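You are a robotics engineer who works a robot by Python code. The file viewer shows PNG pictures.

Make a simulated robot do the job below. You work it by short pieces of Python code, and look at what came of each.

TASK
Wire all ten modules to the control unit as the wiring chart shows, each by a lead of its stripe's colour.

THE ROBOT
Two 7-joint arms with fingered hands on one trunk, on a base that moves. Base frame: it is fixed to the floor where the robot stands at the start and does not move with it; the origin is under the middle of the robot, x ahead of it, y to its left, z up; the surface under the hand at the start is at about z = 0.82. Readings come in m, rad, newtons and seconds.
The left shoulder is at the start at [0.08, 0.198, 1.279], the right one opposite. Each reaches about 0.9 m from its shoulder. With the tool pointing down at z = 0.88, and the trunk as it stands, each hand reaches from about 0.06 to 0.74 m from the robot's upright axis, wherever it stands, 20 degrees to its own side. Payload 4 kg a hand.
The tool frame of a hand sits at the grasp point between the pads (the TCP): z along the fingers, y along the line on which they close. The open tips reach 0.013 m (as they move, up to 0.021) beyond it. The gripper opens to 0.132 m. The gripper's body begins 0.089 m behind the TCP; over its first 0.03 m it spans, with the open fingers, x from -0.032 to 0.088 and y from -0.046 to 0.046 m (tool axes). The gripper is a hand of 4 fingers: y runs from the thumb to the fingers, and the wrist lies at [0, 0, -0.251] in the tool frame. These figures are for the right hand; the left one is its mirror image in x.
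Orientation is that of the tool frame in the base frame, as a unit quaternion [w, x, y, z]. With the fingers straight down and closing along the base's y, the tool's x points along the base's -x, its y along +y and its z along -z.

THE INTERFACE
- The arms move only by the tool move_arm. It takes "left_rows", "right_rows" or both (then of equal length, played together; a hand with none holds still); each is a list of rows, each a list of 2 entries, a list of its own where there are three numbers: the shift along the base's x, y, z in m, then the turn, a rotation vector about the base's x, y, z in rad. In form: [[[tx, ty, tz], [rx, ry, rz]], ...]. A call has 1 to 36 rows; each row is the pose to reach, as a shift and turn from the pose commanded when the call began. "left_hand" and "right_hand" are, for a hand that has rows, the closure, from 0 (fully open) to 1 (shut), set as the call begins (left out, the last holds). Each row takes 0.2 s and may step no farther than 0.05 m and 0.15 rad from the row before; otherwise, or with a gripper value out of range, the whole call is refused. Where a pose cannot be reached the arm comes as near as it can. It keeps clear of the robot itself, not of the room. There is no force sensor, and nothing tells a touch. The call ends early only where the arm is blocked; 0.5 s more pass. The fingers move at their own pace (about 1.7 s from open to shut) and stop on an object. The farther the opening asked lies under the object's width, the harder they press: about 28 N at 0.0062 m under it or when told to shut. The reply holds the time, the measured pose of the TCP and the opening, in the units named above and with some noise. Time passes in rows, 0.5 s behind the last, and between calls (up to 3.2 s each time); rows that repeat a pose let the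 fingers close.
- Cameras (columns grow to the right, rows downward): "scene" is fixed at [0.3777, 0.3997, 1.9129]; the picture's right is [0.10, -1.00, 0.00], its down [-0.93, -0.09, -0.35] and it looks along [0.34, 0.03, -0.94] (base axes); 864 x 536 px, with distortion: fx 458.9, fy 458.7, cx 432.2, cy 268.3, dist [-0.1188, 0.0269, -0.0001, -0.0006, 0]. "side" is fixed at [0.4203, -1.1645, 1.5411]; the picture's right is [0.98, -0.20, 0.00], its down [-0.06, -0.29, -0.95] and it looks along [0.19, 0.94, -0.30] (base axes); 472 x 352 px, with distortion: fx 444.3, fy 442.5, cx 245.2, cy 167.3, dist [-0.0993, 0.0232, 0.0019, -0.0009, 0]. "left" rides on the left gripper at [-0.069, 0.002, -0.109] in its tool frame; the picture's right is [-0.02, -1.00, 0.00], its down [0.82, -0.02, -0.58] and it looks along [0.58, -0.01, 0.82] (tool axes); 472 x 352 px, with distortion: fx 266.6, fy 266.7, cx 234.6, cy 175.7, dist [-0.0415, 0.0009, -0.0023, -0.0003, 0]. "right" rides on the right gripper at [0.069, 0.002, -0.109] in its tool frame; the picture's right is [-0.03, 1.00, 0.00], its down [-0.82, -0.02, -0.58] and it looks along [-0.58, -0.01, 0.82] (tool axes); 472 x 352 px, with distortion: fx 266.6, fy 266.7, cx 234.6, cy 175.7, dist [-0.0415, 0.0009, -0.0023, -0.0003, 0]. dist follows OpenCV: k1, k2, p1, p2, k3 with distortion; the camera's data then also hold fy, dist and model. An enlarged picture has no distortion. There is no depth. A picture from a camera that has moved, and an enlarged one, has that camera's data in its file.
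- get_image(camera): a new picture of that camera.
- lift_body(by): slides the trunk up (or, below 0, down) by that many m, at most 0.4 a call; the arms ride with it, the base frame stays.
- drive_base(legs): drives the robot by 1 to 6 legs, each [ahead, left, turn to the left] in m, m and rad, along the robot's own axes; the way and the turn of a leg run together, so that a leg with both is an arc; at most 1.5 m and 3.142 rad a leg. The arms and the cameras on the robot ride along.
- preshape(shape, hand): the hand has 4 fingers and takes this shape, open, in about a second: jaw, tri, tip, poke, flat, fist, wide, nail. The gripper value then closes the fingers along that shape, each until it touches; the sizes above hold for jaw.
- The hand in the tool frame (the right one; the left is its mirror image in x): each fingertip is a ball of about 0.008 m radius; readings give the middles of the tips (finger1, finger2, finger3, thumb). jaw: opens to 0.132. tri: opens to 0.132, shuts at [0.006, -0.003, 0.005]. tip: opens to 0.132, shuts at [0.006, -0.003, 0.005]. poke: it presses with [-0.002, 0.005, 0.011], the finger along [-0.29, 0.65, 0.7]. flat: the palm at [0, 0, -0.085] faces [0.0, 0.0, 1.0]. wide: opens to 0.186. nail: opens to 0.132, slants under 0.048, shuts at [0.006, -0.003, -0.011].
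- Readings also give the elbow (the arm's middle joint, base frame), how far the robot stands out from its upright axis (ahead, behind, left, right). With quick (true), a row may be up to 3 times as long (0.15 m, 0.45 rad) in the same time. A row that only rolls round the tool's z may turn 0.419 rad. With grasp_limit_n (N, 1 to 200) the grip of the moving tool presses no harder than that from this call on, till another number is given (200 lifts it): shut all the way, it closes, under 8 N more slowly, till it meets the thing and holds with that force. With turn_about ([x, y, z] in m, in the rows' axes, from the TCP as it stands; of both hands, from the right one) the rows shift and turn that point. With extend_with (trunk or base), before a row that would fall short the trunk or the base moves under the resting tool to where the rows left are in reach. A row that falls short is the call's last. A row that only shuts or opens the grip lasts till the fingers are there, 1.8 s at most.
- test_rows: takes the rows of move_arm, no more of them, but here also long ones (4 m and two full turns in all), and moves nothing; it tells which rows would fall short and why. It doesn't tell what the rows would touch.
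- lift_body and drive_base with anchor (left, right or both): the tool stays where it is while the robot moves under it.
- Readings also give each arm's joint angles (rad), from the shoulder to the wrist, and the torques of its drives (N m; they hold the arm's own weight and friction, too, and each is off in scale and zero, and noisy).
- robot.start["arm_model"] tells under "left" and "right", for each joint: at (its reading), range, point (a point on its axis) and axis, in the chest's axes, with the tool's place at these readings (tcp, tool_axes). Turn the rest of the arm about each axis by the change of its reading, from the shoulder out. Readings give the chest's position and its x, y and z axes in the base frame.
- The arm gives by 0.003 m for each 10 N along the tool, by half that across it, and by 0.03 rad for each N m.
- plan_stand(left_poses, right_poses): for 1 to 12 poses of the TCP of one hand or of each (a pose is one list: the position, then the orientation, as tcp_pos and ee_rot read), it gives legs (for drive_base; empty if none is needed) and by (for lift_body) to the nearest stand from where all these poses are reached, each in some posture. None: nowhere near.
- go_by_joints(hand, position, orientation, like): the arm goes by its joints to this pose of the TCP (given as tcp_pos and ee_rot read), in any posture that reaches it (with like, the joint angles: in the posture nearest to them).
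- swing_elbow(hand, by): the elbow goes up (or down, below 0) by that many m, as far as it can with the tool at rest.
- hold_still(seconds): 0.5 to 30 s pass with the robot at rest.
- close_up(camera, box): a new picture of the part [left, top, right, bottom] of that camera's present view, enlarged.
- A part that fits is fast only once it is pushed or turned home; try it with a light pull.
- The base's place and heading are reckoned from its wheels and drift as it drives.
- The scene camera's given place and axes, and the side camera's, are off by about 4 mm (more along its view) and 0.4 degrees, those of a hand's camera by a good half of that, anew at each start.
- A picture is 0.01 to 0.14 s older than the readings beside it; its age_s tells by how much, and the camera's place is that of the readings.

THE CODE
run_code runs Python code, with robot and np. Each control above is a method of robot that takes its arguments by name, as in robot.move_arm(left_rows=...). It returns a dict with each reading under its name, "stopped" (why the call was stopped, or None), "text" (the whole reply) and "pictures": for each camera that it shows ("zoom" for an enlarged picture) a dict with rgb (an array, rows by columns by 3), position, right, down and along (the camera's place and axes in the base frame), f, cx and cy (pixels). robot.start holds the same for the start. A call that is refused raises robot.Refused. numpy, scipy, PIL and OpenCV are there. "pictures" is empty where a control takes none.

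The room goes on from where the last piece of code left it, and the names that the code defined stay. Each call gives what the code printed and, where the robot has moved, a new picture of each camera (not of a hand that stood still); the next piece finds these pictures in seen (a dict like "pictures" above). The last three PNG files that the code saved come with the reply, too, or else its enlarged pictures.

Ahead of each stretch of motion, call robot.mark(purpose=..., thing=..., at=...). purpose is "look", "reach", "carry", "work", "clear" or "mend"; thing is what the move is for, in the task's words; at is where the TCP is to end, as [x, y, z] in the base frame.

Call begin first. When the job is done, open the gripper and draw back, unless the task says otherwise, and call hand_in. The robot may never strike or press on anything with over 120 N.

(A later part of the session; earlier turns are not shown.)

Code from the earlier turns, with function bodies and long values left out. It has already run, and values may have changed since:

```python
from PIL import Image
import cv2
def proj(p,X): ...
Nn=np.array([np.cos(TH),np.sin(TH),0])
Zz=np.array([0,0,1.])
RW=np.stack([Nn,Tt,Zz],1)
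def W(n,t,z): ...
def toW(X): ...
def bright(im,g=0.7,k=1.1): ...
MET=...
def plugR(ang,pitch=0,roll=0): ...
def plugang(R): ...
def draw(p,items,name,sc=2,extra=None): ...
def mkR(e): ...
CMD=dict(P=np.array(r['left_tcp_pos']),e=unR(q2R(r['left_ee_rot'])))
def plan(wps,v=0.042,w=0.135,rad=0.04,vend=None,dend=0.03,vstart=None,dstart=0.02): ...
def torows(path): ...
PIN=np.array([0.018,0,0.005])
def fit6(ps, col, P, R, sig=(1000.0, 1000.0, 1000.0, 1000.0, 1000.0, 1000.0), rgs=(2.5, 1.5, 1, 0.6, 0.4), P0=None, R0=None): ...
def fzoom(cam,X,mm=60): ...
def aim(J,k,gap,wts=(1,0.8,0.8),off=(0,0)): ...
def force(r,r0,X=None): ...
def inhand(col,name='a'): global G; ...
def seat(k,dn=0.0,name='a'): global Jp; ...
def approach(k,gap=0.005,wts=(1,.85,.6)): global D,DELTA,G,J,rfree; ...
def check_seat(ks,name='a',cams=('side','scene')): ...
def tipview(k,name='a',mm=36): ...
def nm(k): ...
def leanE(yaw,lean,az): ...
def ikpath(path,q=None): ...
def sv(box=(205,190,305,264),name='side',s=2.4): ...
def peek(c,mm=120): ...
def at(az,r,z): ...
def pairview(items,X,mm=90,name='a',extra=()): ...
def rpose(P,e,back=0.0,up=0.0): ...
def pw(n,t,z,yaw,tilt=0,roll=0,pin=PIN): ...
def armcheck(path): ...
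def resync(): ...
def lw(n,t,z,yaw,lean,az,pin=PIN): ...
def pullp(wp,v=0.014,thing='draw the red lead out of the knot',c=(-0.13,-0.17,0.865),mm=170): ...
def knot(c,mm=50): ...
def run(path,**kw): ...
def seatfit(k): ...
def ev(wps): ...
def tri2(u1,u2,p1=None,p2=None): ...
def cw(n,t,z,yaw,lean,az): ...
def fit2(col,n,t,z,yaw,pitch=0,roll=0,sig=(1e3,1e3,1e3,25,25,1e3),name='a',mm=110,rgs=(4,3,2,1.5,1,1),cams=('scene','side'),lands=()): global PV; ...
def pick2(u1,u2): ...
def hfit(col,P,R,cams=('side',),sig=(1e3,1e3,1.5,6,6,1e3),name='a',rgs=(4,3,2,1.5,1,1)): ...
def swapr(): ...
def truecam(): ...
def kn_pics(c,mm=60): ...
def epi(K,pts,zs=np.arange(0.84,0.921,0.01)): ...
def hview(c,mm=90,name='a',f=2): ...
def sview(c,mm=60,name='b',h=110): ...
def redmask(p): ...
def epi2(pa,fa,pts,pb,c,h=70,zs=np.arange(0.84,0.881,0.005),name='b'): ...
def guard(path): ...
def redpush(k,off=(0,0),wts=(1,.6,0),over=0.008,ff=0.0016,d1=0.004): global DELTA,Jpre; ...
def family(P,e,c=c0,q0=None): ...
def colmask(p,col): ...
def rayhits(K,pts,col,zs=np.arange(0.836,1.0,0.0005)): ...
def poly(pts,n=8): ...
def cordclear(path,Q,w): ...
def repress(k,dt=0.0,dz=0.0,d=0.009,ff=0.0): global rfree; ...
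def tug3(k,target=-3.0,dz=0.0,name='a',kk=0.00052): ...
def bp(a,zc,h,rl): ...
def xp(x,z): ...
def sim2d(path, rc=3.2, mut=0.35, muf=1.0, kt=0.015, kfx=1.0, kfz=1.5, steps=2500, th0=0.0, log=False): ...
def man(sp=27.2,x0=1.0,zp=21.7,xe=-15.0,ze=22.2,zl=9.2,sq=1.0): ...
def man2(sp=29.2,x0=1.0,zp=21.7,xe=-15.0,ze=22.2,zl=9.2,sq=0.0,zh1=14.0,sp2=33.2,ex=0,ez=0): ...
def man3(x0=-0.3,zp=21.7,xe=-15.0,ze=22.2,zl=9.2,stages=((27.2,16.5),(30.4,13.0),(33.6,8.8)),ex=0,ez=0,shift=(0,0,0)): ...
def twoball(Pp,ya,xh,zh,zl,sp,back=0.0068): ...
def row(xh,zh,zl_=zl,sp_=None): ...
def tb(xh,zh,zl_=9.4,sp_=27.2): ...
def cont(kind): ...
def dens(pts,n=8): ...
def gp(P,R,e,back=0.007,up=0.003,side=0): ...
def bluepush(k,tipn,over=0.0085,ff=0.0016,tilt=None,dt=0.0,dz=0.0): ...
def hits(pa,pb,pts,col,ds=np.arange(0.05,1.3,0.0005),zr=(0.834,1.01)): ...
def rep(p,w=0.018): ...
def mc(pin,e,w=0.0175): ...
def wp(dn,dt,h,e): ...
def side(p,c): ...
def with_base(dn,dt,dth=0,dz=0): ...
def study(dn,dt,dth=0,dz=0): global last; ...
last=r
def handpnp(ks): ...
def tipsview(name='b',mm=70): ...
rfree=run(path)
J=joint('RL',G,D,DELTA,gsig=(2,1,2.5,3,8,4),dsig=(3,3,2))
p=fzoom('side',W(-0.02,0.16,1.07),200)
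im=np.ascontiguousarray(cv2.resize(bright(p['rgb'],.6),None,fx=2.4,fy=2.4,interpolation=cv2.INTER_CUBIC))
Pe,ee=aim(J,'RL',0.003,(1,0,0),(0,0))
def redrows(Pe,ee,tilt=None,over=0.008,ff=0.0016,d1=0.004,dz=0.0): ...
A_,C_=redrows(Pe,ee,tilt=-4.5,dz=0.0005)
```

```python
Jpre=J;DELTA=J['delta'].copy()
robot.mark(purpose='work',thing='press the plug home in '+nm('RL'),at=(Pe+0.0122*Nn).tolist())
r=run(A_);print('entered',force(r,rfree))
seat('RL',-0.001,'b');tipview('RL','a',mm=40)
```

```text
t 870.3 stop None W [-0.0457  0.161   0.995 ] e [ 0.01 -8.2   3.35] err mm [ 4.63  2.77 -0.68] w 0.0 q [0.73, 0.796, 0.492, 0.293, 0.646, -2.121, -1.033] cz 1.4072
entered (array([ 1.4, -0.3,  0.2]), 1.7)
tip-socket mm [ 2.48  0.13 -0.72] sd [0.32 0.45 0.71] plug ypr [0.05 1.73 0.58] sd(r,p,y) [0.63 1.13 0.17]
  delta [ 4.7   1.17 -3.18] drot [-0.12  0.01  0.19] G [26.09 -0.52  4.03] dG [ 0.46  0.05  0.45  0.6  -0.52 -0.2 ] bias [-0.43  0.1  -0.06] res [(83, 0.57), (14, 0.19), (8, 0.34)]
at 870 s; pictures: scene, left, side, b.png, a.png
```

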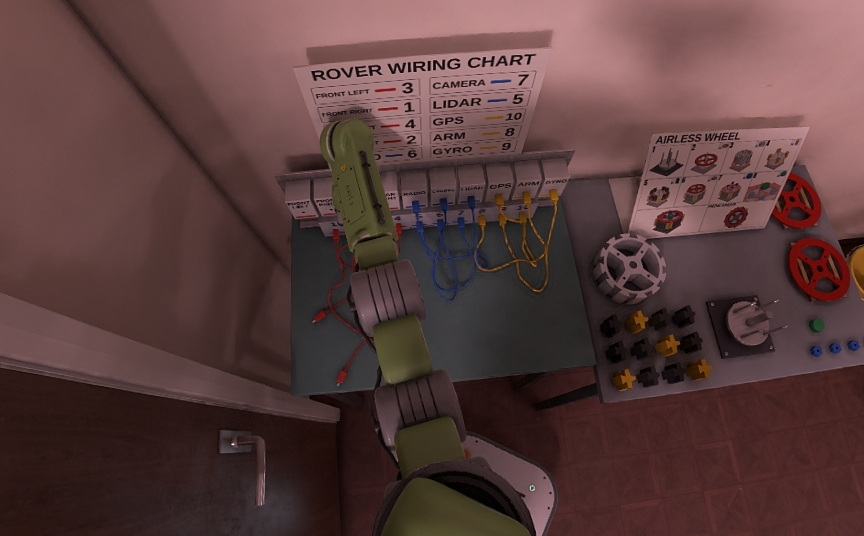

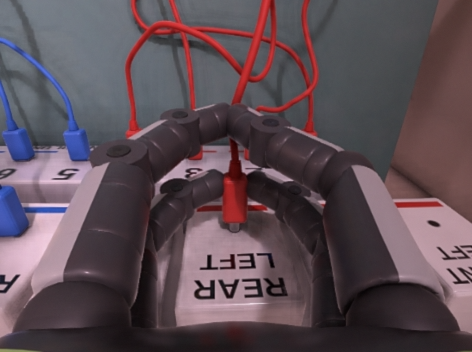

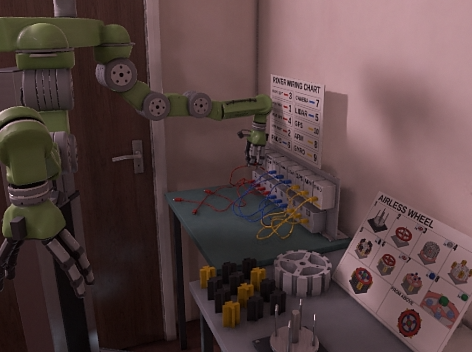

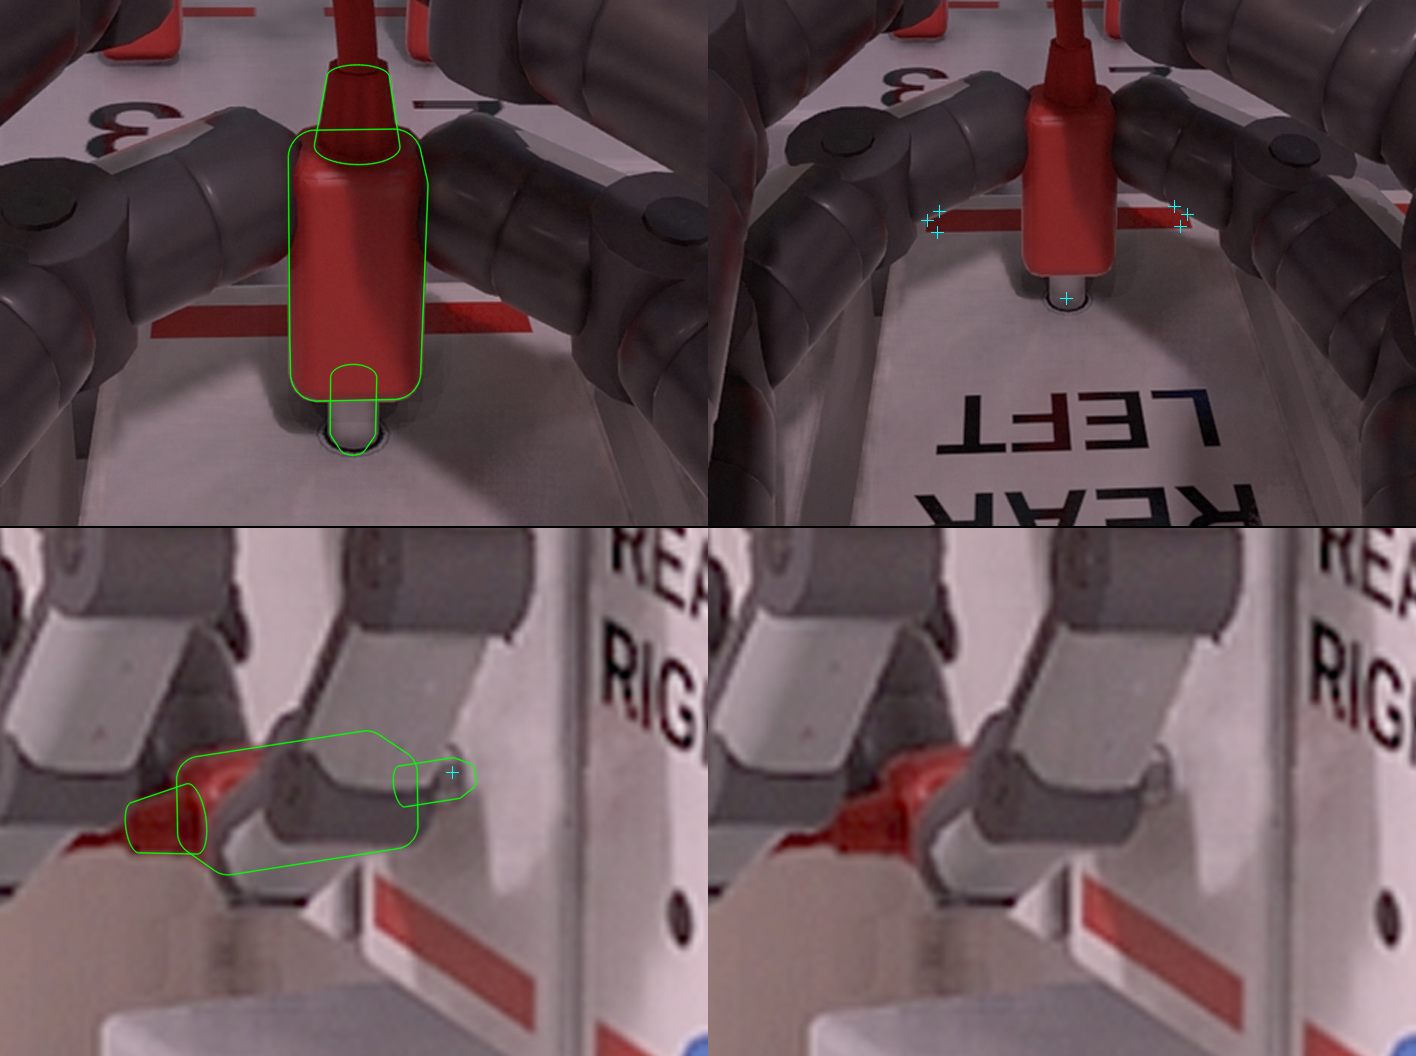

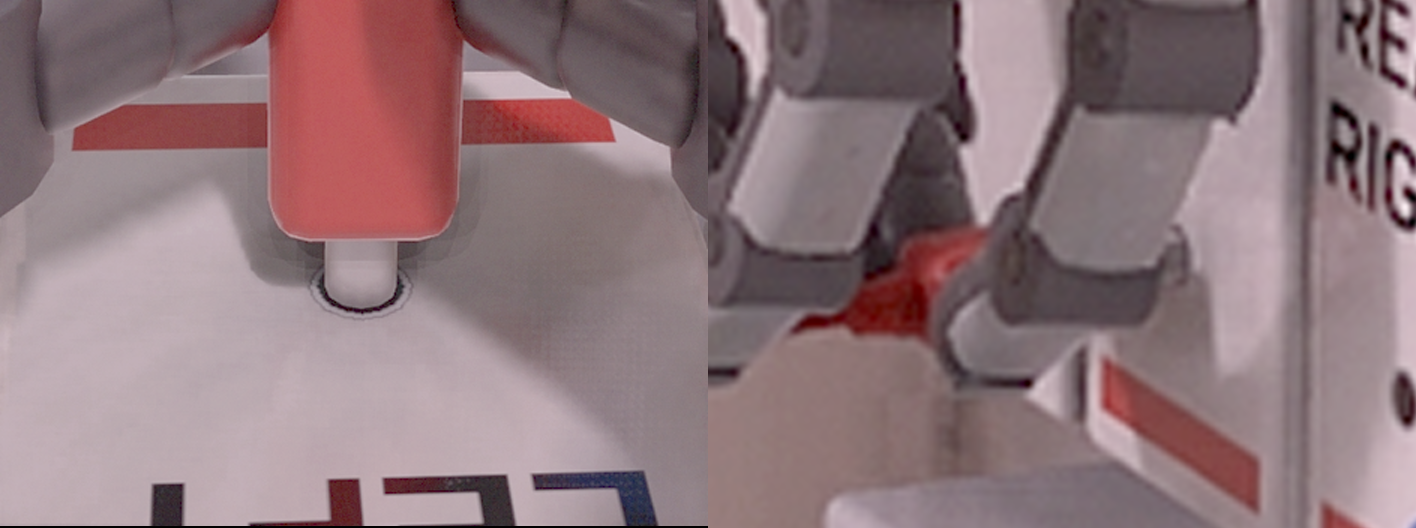

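```python
B=CMD['P'].copy();e=CMD['e'].copy();e1=e.copy();e1[1]=-4.8;off=mkR(e)@PIN-mkR(e1)@PIN;d=0.0067+0.008;n=5;rows=[]
for u in np.arange(1,n+1)/n:
    s=np.clip((u-0.2)/0.6,0,1);rows.append(np.r_[B+d*u*Nn+(0.0008*min(1,u*4)+0.0014*u)*Zz+off*s,e+(e1-e)*s])
r=run(np.array(rows),hand=1.0);print('push',force(r,rfree),[t[1] for t in r['left_fingertips']]);tipview('RL','a',mm=50)
check_seat(['RL'],None,cams=('side',))
```

```text
t 871.6 stop None W [-0.0373  0.1601  0.9962] e [-0.43 -5.06  3.71] err mm [-1.25  1.91 -0.62] w 0.0 q [0.73, 0.773, 0.494, 0.335, 0.621, -2.072, -1.065] cz 1.4064
push (array([14.3, -0.5,  0. ]), 3.2) [0.0055, 0.0103, -0.0124, 0.0005]
RL front gap mm -0.36 t,z [0. 0.] [0.1 0.8 0.1] 0.38 20 0.71
at 872 s; pictures: scene, left, side, a.png
```

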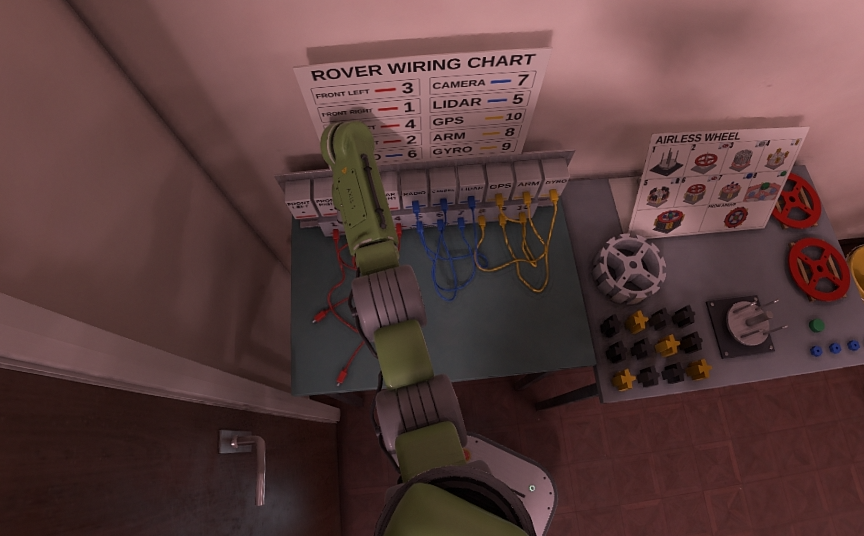

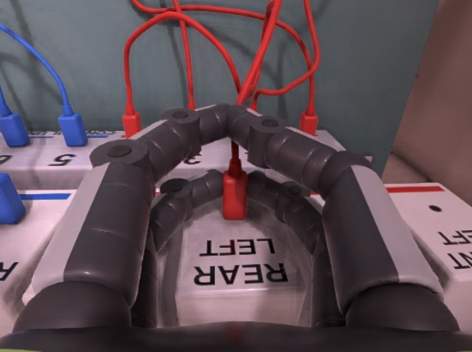

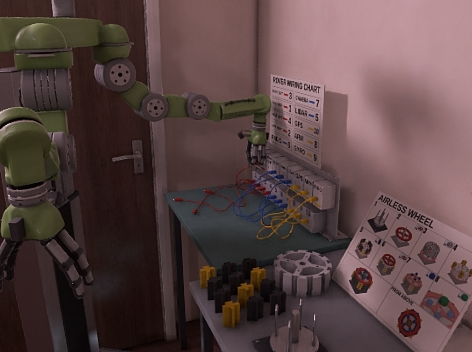

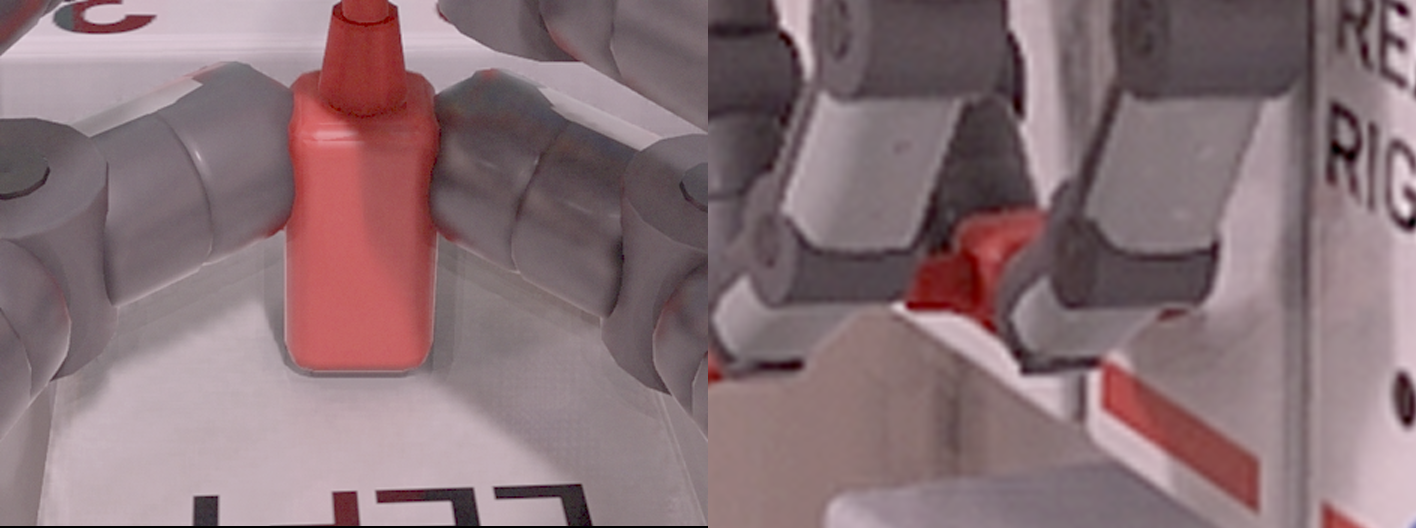

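```python
tug3('RL',dz=-0.0014,kk=0.00055)
check_seat(['RL',4],None,cams=('side',))
peek((-0.2,0.17,0.87),230)
```

```text
t 873.2 stop None W [-0.0366  0.1607  0.9965] e [-0.21 -4.94  3.71] err mm [8.99 2.48 1.08] w 0.0 q [0.73, 0.714, 0.562, 0.354, 0.637, -2.1, -1.049] cz 1.4062
pull 9.5 (array([-1.4, -1. ,  0.9]), 2.6)
RL front gap mm -0.29 t,z [-0.  0.] [0.2 0.7 0.1] 0.3 18 0.74
4 front gap mm 0.19 t,z [-0.1 -0.2] [0.1 2.3 0.2] 0.35 53 0.38
at 873 s; pictures: scene, side, a.png, b.png, c.png
```

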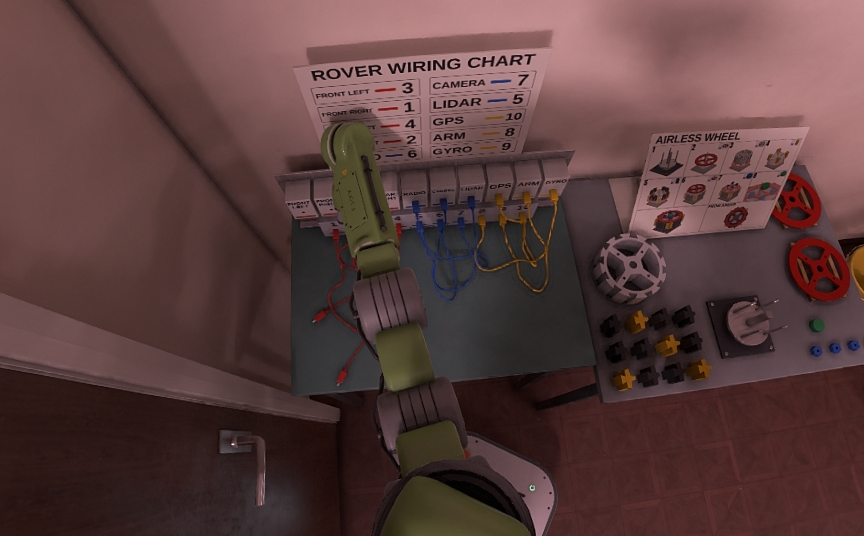

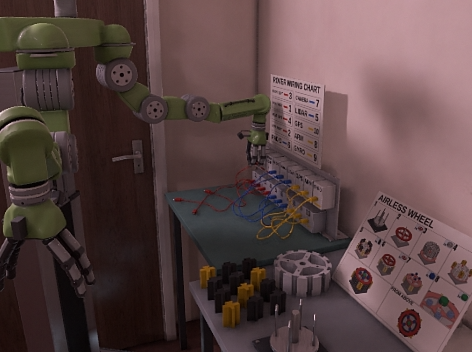

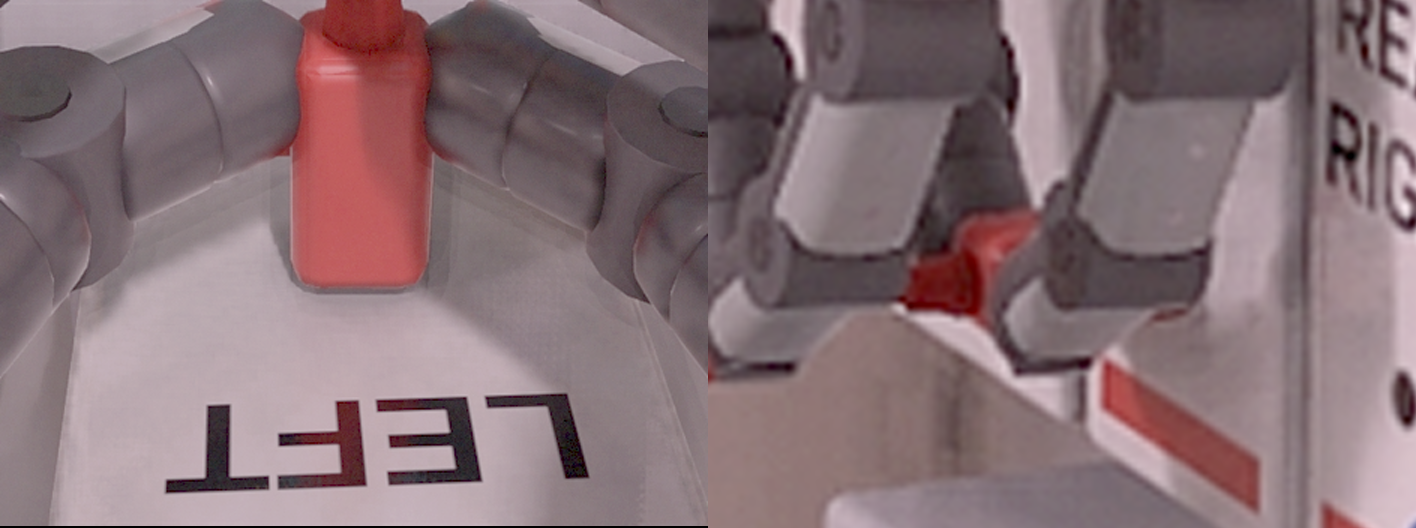

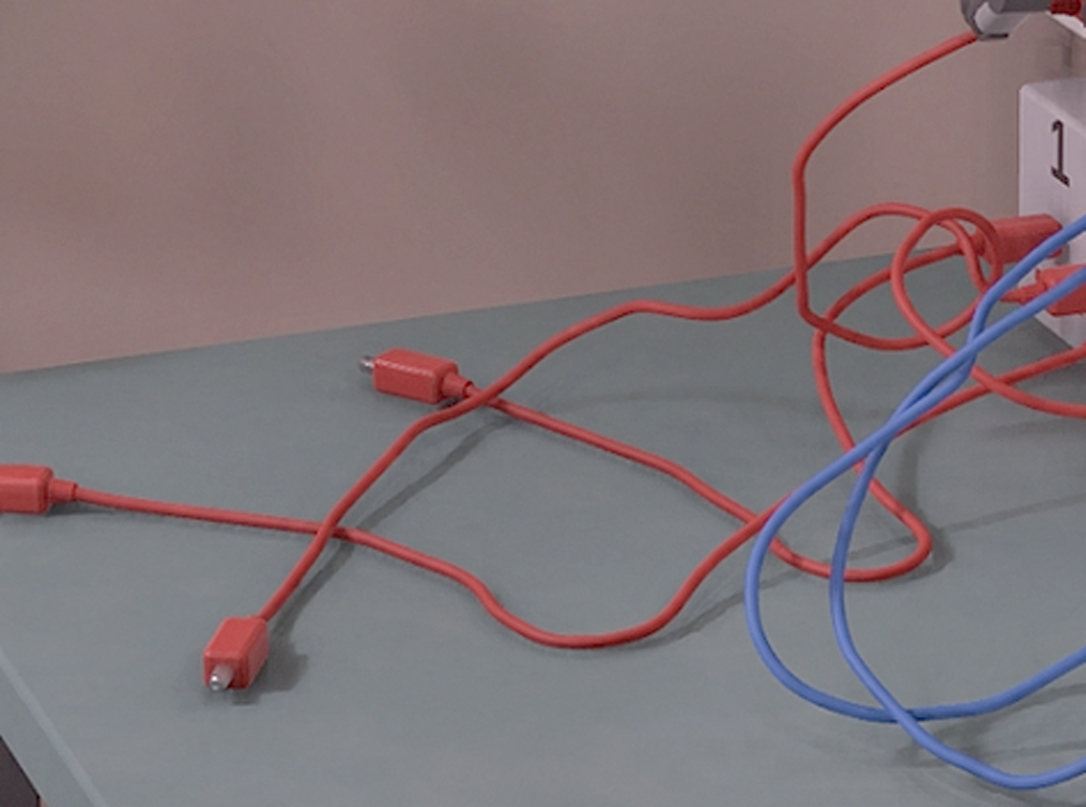

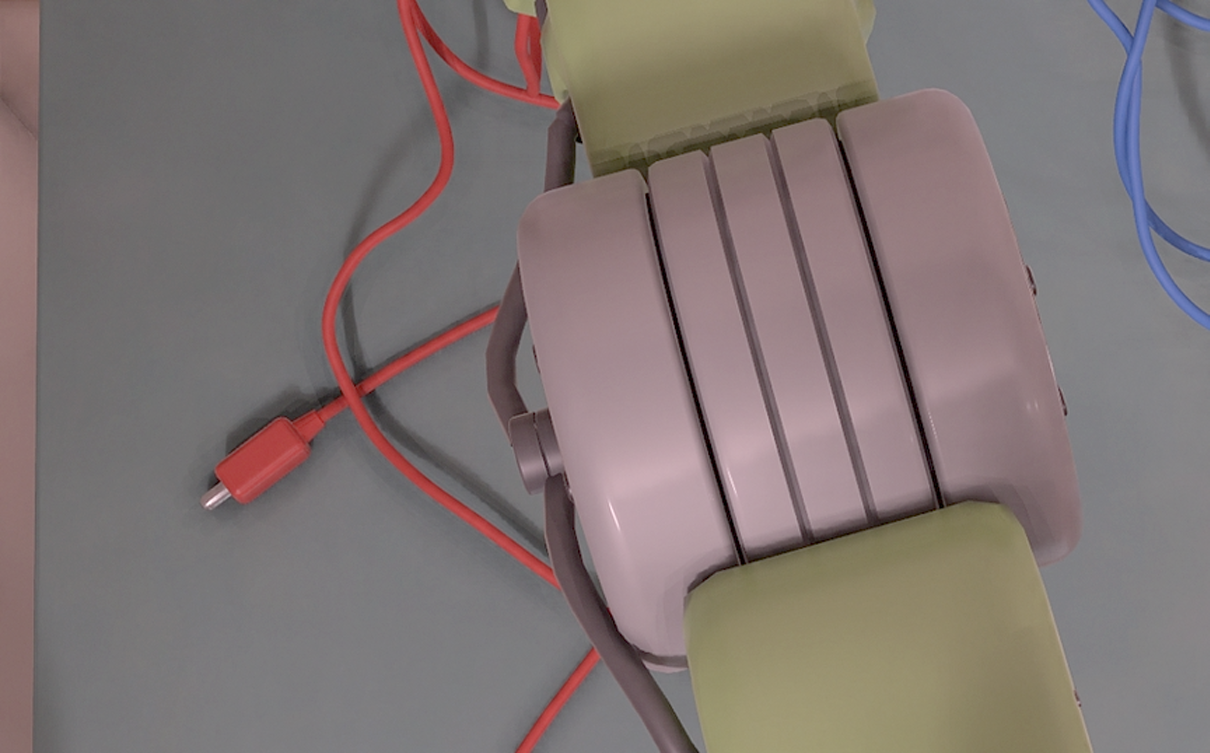

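```python
ps=fzoom('side',W(-0.331,0.075,0.843),70);best=None
for t0 in (0.07,0.08):
  for y0 in (-112,-120):
    P2,R2,inf=fit6([ps],'r',W(-0.331,t0,0.8437),plugR(y0,0,0),sig=(1e3,1e3,0.3,3,3,1e3),rgs=(4,3,2,1.5,1,1));print(toW(P2),plugang(R2).round(1),inf['med'],inf['n'])
    if best is None or inf['med']<best[2]: best=(P2,R2,inf['med'])
P4,R4_=best[:2]
Image.fromarray(draw(dict(ps,rgb=bright(ps['rgb'],.7)),[('r',P4,R4_)],None,2.5)).save('a.png')
print(robot.start['arm_model']['left']['joints'][6] if 'joints' in robot.start['arm_model']['left'] else robot.start['arm_model']['left'])
```

```text
[-0.3288  0.084   0.8437] [-120.9   -0.1    0.6] 0.18 41
[-0.3288  0.084   0.8437] [-120.9   -0.1    0.6] 0.18 41
[-0.3288  0.084   0.8437] [-120.9   -0.1    0.6] 0.18 41
[-0.3288  0.084   0.8437] [-120.9   -0.1    0.6] 0.18 41
{'at': [0.84718, -0.19042, 1.66888, 0.55816, 1.20655, -2.7646, 1.92964], 'range': [[-1.8675, 1.8675], [-1.15192, 2.16421], [-0.45379, 1.65806], [0.03491, 2.56563], [-2.86234, 2.86234], [-2.86234, 2.86234], [-3.00197, 3.00197]], 'point': [[0.0763, 0.1953, 0.1007], [0.0766, 0.1955, 0.0007], [0.056, 0.1719, -0.1643], [0.1688, 0.2997, -0.1434], [0.2373, 0.3772, -0.1315], [0.3598, 0.516, -0.0377], [0.3601, 0.5162, -0.1077]], 'axis': [[-0.0027, -0.0016, 1.0], [0.7494, -0.6621, 0.0009], [0.7494, -0.6621, 0.0009], [0.7494, -0.6621, 0.0009], [-0.5903, -0.6688, -0.4519], [-0.3067, -0.8123, 0.4961], [-0.0045, -0.0033, 1.0]], 'slides': [False, False, False, False, False, False, False], 'tcp': [0.3609, 0.5168, -0.2891], 'tool_axes': [[-1.0, 0.0004, -0.0045], [0.0004, 1.0, 0.0033], [0.0045, 0.0033, -1.0]]}
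at 873 s; pictures: a.png
```

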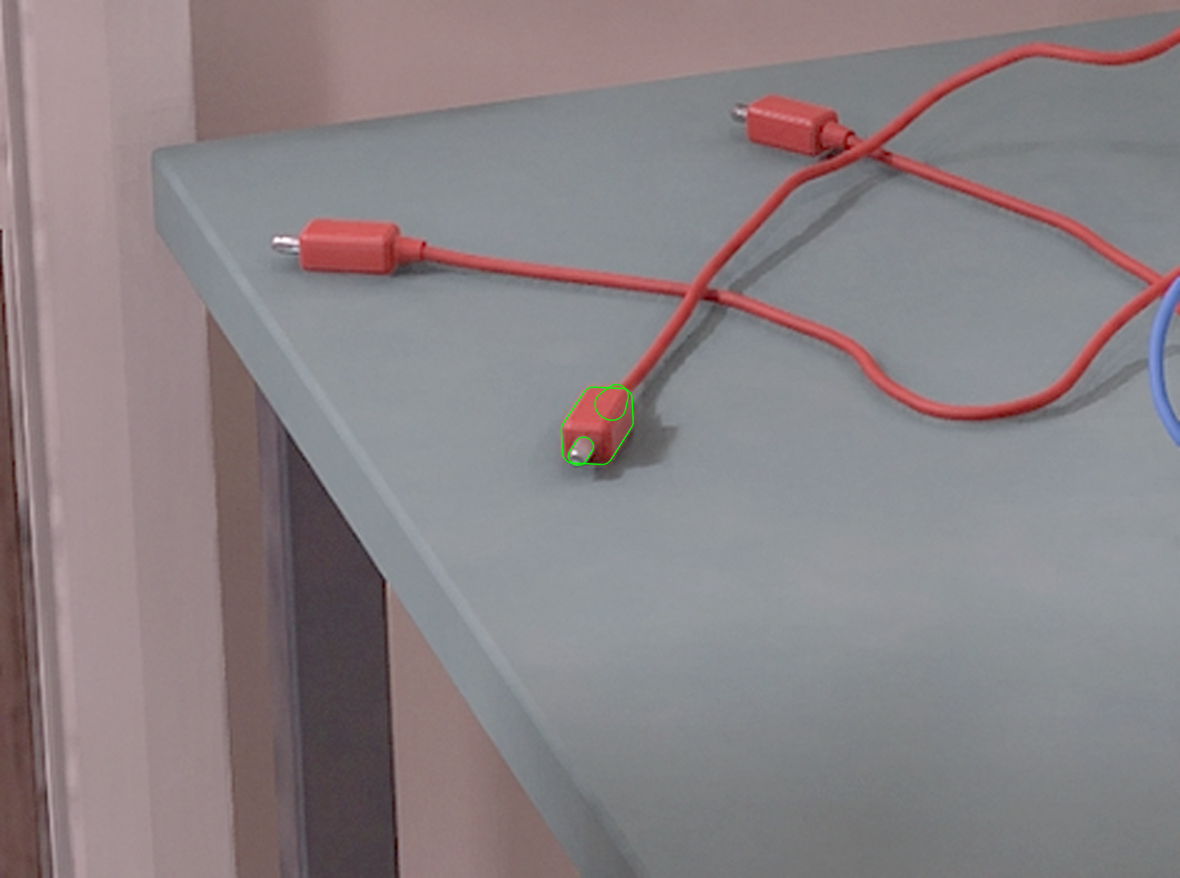

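```python
DELTA=np.array([0.0045,0.0016,-0.0026])
cRL=dens([(-0.036,0.16,0.985),(-0.06,0.163,0.975),(-0.09,0.168,0.962),(-0.115,0.172,0.945),(-0.115,0.175,0.895),(-0.08,0.175,0.885)])
c=toW(CMD['P']);e0=CMD['e'].copy()
def toR4(yaw):
    Pg,eg=gp(P4,R4_,[yaw,0,0],back=0.007,up=0.001)
    wps=[(CMD['P']+0.004*Nn+0.016*Zz,e0),(W(c[0]-0.025,c[1],c[2]+0.032),e0*[1,0.5,0.5]+[np.sign(yaw)*4,0,0]),(W(-0.19,0.14,0.99),np.array([yaw*0.5,0,0.])),(Pg+0.07*Zz,eg),(Pg+0.026*Zz,eg)]
    return Pg,eg,np.r_[[np.r_[CMD['P']+0.004*Nn,e0]]*2,plan(wps,rad=0.05,vstart=0.012,dstart=0.012,vend=0.015)]
for yaw in (-121,-115,-110,239):
    Pg,eg,path=toR4(yaw);full=np.r_[path,[np.r_[Pg,eg]]];Q=ikpath(full)
    print(yaw,len(path),guard(full),np.round(Q[-1][0],2),Q[-1][1],cordclear(path[4:],cRL,0.019))
    if len(full)<=36: print(robot.test_rows(left_rows=torows(full))['text'][:300])
```

```text
-121 25 (np.float64(0.0199), 19, np.float64(-2.47), np.float64(-2.98), np.float64(-1.02)) [ 0.76 -0.09 -0.11  2.04  0.89 -2.38 -2.98] 0.01585611695054145 (np.float64(15.1), 0, [-0.036, 0.16, 0.985])
left hand would fall short: row 26 (row 26: joint 7 at its end (1 is at the shoulder); short by 0.017 m and 0.0 rad; another posture of the arm reaches the last pose; with extend_with the robot looks for a place from which the rows are in reach)
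left fingertips at the last pose, as now bent (base fr
-115 24 (np.float64(0.0178), 19, np.float64(-2.47), np.float64(-2.98), np.float64(-1.02)) [ 0.78 -0.06 -0.21  2.08  0.83 -2.28 -2.98] 0.0013095405379917617 (np.float64(15.4), 0, [-0.036, 0.16, 0.985])
every row is in reach
left fingertips at the last pose, as now bent (base frame): [[0.549, 0.517, 0.848], [0.536, 0.484, 0.849], [0.558, 0.478, 0.849], [0.556, 0.517, 0.85]]
-110 23 (np.float64(0.0163), 18, np.float64(-2.46), np.float64(-2.98), np.float64(-1.02)) [ 0.79 -0.44  0.51  1.66  0.75 -2.15 -2.98] 4.358229855211188e-05 (np.float64(15.7), 0, [-0.036, 0.16, 0.985])
every row is in reach
left fingertips at the last pose, as now bent (base frame): [[0.546, 0.518, 0.848], [0.536, 0.483, 0.849], [0.559, 0.479, 0.849], [0.552, 0.518, 0.85]]
239 43 (np.float64(-0.0161), 36, np.float64(-2.27), np.float64(-1.05), np.float64(2.97)) [ 0.78 -0.9   1.45  0.89  0.53 -1.74  2.9 ] 2.316316070056329e-06 (np.float64(12.2), 0, [-0.036, 0.16, 0.985])
at 873 s; pictures: scene, side
```

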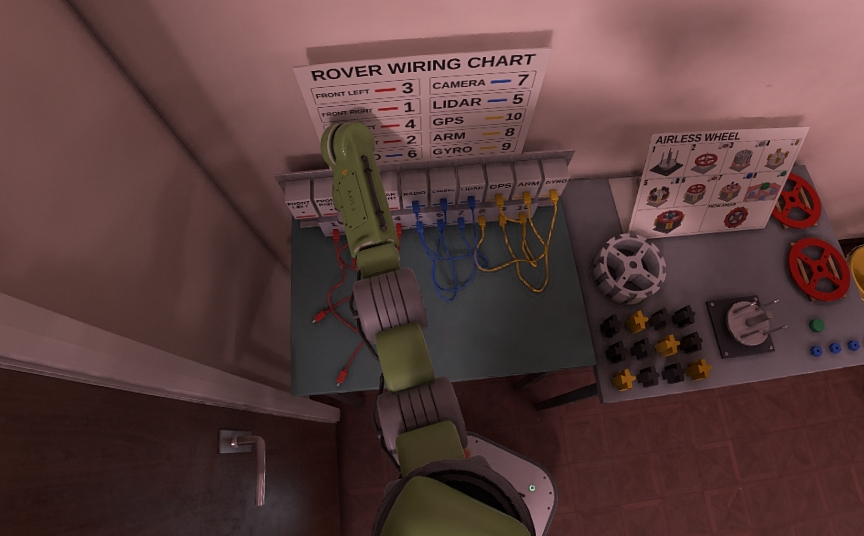

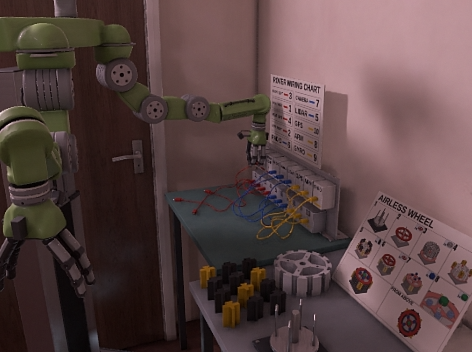

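```python
Pg,eg,path=toR4(-111);print(guard(np.r_[path,[np.r_[Pg,eg]]]))
robot.mark(purpose='clear',thing='the seated REAR LEFT plug',at=path[4,:3].tolist())
robot.mark(purpose='reach',thing='red plug of the lead in port 2',at=Pg.tolist())
r=run(path,hand=0.84)
Pc,Rc=hfit('r',P4,R4_,sig=(1e3,1e3,0.5,4,3,8),cams=(),rgs=(6,4,3,2,1.5,1,1))
tipsview('b')
check_seat(['RL',4],None)
```

```text
(np.float64(0.0169), 19, np.float64(-2.46), np.float64(-2.98), np.float64(-1.02))
t 879.2 stop None W [-0.3175  0.1066  0.8801] e [-110.94    0.03   -0.32] err mm [5.74 1.39 1.78] w 0.0214 q [0.792, -0.536, 0.735, 1.571, 0.787, -2.217, -2.962] cz 1.4082
[-0.3269  0.0885  0.8434] [-120.5   -0.4    5.6] {'med': 0.46, 'n': 132, 'sd': [0.1, 0.25, 0.44, 0.59, 1.17, 0.16]}
pinch in plug [-2.18  0.82  1.22]
RL front gap mm -0.16 t,z [ 0.2 -0.2] [ 0.7 -0.4  2.5] 0.28 156 0.13
4 front gap mm 0.12 t,z [-0.2 -0.2] [ 0.8  2.  -2.3] 0.45 146 0.15
at 879 s; pictures: scene, left, side, a.png, b.png
```

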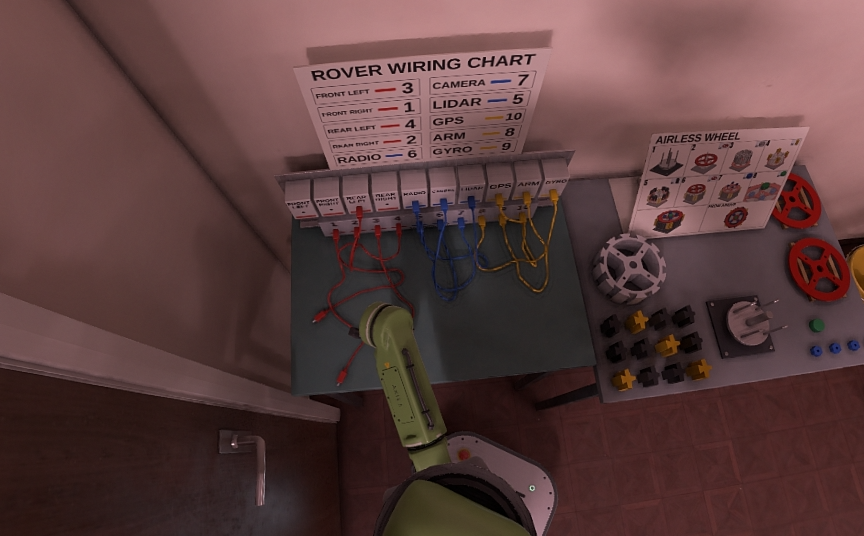

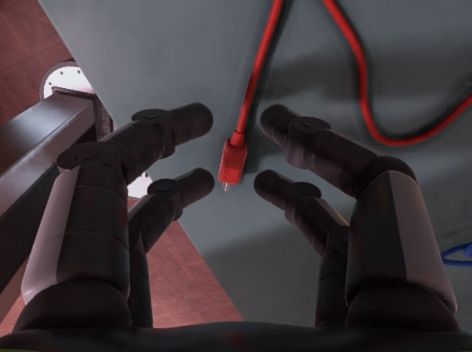

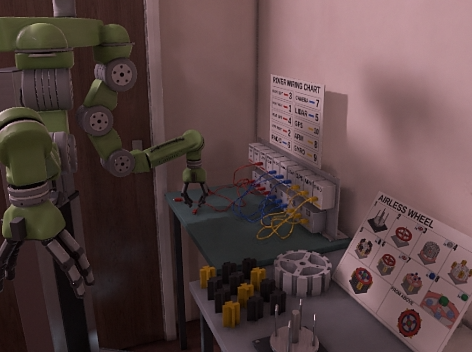

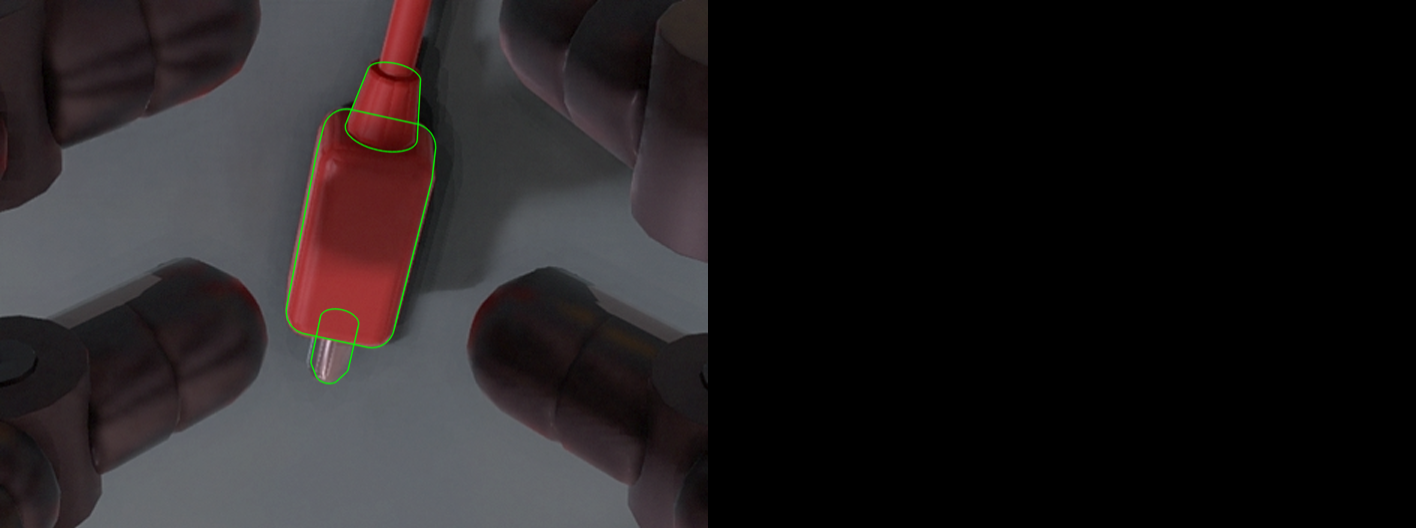

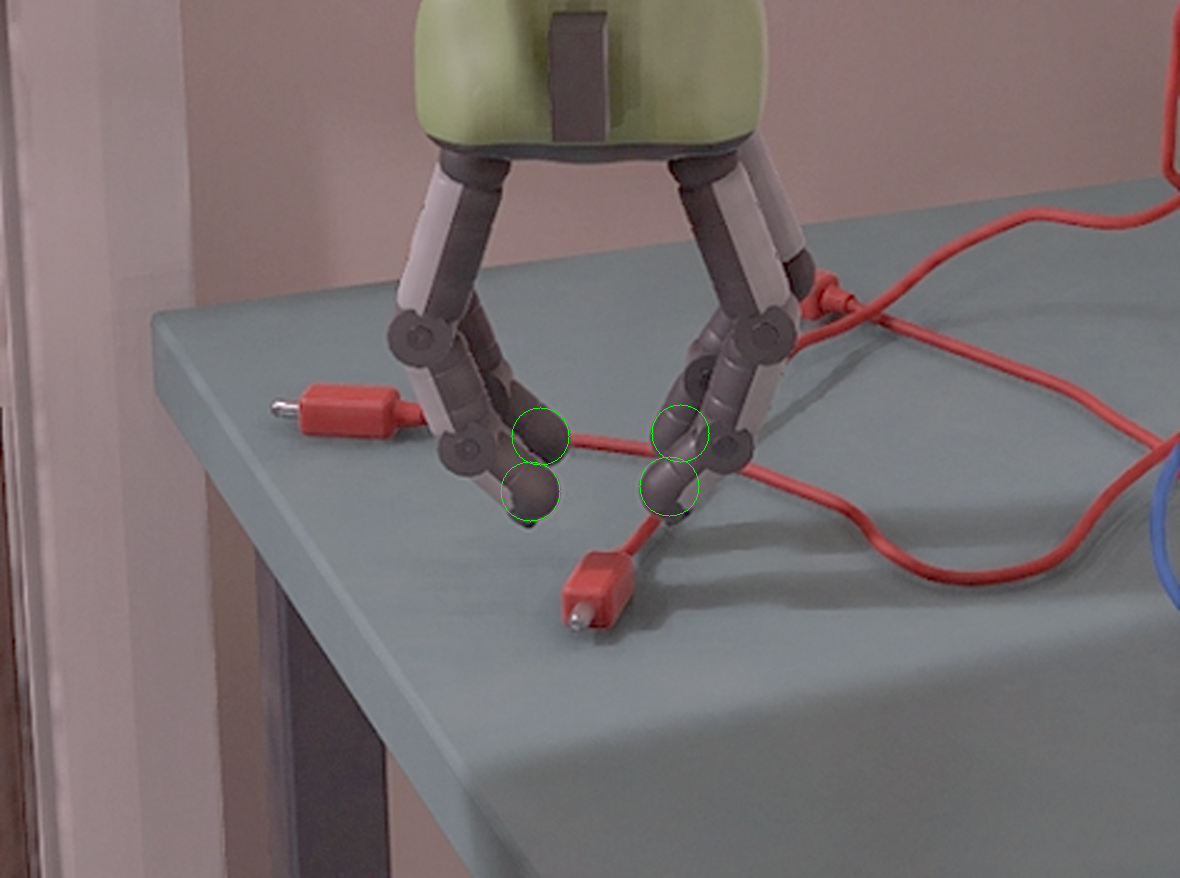

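```python
Ptrue=Pc+RW@DELTA
Pg,eg=gp(Ptrue,Rc,[-112,0.5,0],back=0.0072,up=0.0008,side=0.0008)
print(toW(Pg+RW@DELTA+mkR(eg)@PIN))
path=plan([(Pg+0.012*Zz,eg),(Pg,eg)],v=0.009,rad=0.01,vend=0.005,dend=0.006);print(guard(path))
r0=last
r=run(path,hand=0.845);print(force(r,r0,CMD['P']))
Pc,Rc=hfit('r',Ptrue,Rc,sig=(1e3,1e3,0.7,6,3,8),cams=())
tipsview('b')
```

```text
[-0.3225  0.0943  0.8443]
(np.float64(0.0244), 0, np.float64(-2.24), np.float64(-2.98), np.float64(-2.98))
t 881.1 stop None W [-0.3133  0.1121  0.8555] e [-112.      0.5    -0.12] err mm [6.95 2.67 3.72] w 0.0216 q [0.808, -0.387, 0.478, 1.653, 0.773, -2.182, -3.018] cz 1.4071
(array([ 0.2, -1.9, -4.2]), 1.9)
[-0.327   0.0886  0.8423] [-120.3   -1.5    6.5] {'med': 0.5, 'n': 125, 'sd': [0.17, 0.42, 0.58, 0.71, 1.08, 0.15]}
pinch in plug [-7.22  1.21  1.67]
at 881 s; pictures: scene, left, side, a.png, b.png
```

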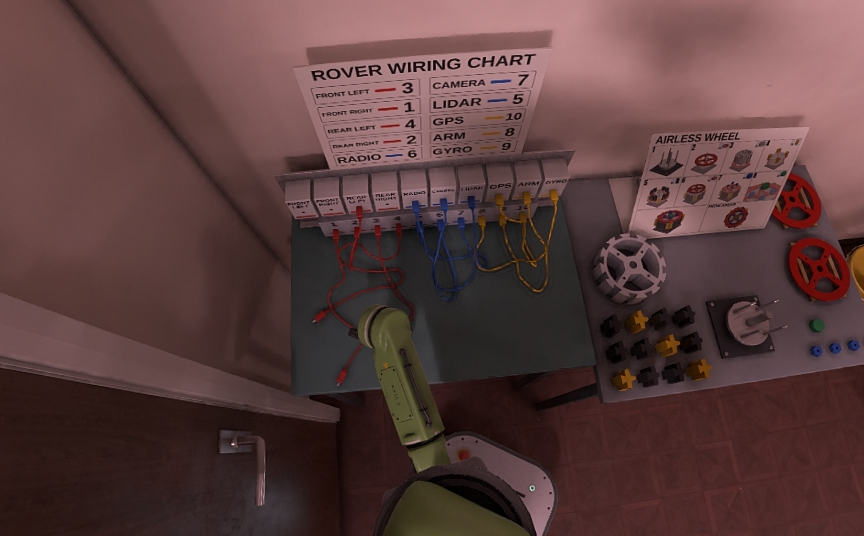

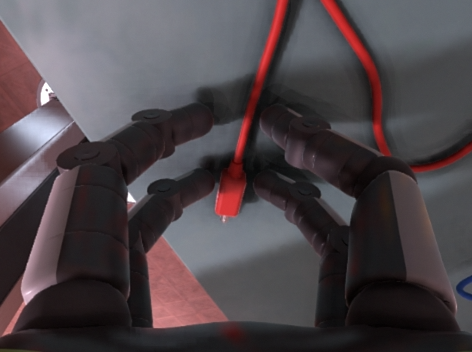

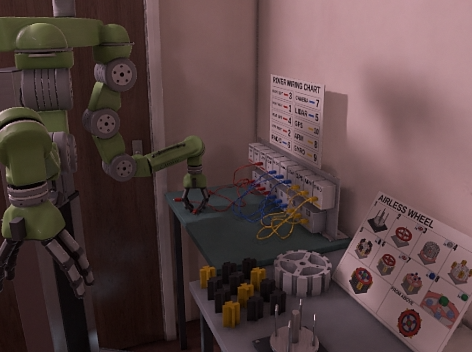

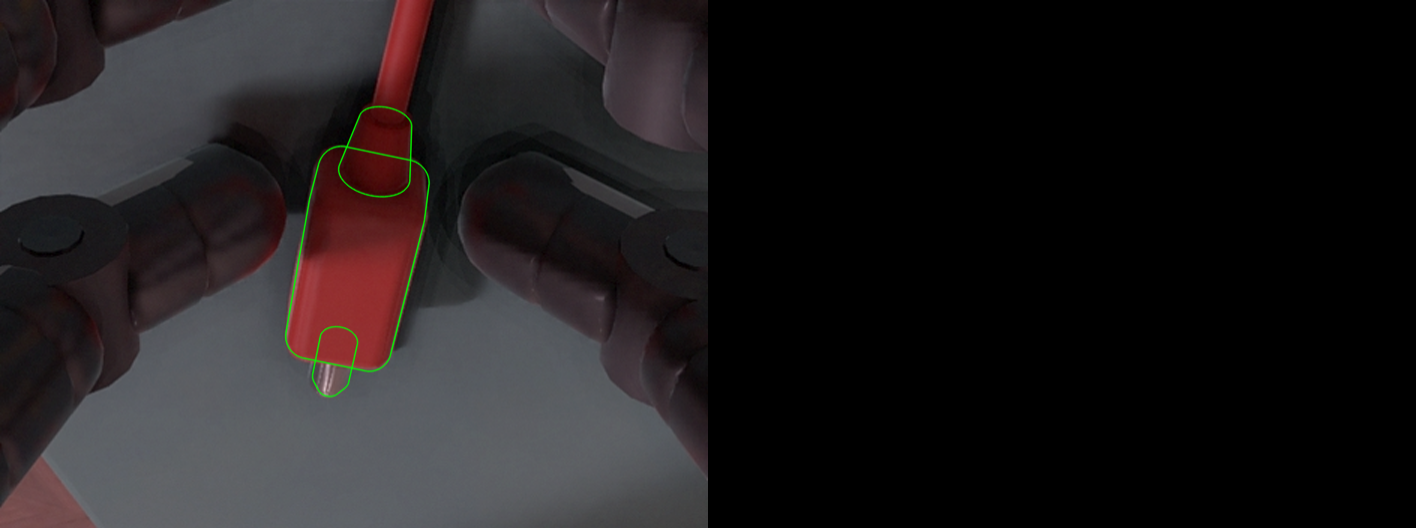

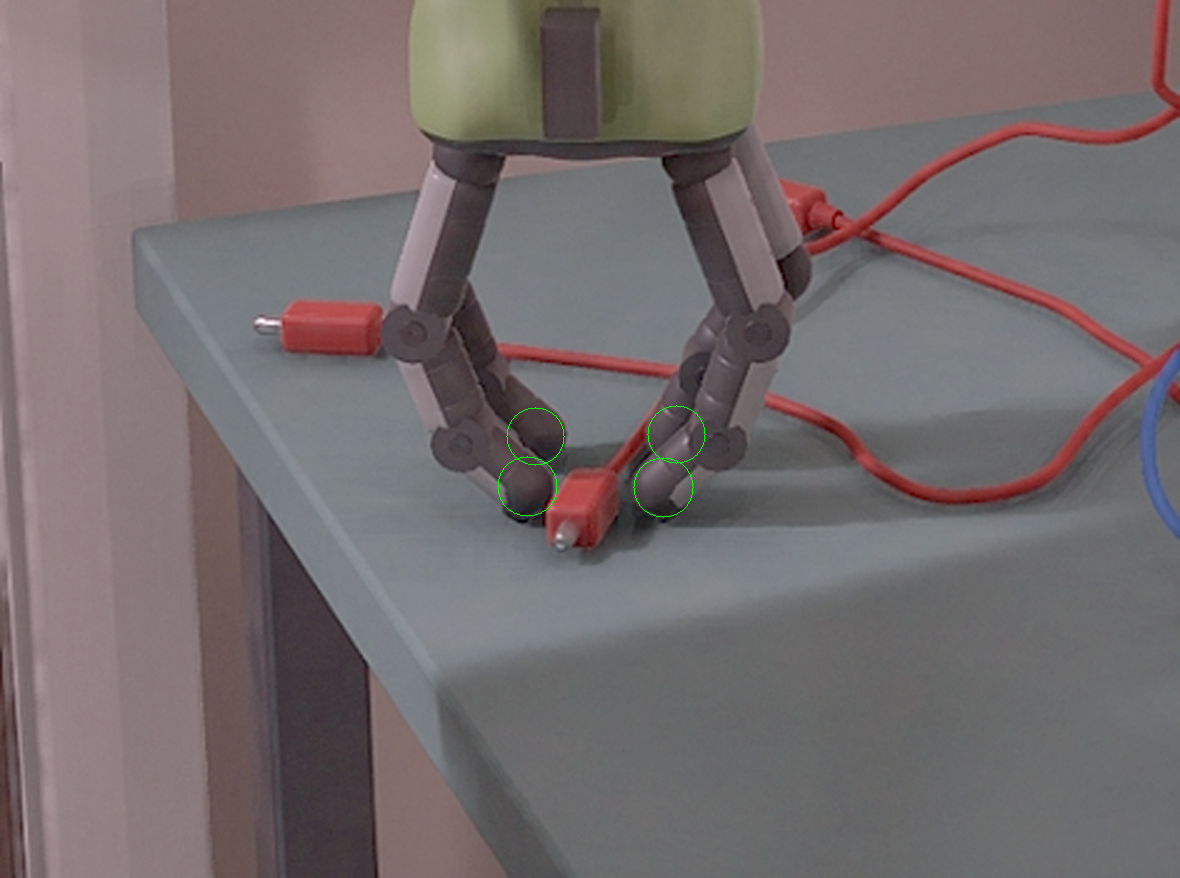

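```python
e=CMD['e'].copy();Pd=CMD['P']+0.0008*Zz
G=((mkR(e).T@(Pc-Pd))*[1,0,1]-[0,0,0.0005],mkR(e).T@plugR(e[0]-3,0,2))
robot.mark(purpose='carry',thing='red plug of the lead in port 2',at=(Pd+0.025*Zz).tolist())
rows=np.r_[np.tile(np.r_[Pd,e],(5,1)),[np.r_[Pd+0.025*u*Zz+0.004*u*Nn,e+[4*u,0,0]] for u in (0.2,0.6,1)]]
r=run(rows,hand=0.985);inhand('r')
sview((-0.32,0.10,0.87),120,'b',h=120)
```

```text
t 883.2 stop None W [-0.3108  0.1113  0.8781] e [-107.77    0.65    0.04] err mm [5.44 1.87 0.52] w 0.0001 q [0.808, -0.414, 0.557, 1.665, 0.845, -2.286, -2.878] cz 1.407
G [25.26 -0.2   6.5 ] ypr [ 0.62  2.67 -0.1 ] {'med': 0.22, 'n': 75, 'sd': [0.12, 0.39, 0.53, 1.01, 1.29, 0.23]} [[-0.018, 0.0053, 0.006], [0.0178, 0.0108, 0.0035], [0.0178, -0.0123, 0.0043], [-0.0195, -0.0009, 0.004]]
at 883 s; pictures: scene, left, side, a.png, b.png
```

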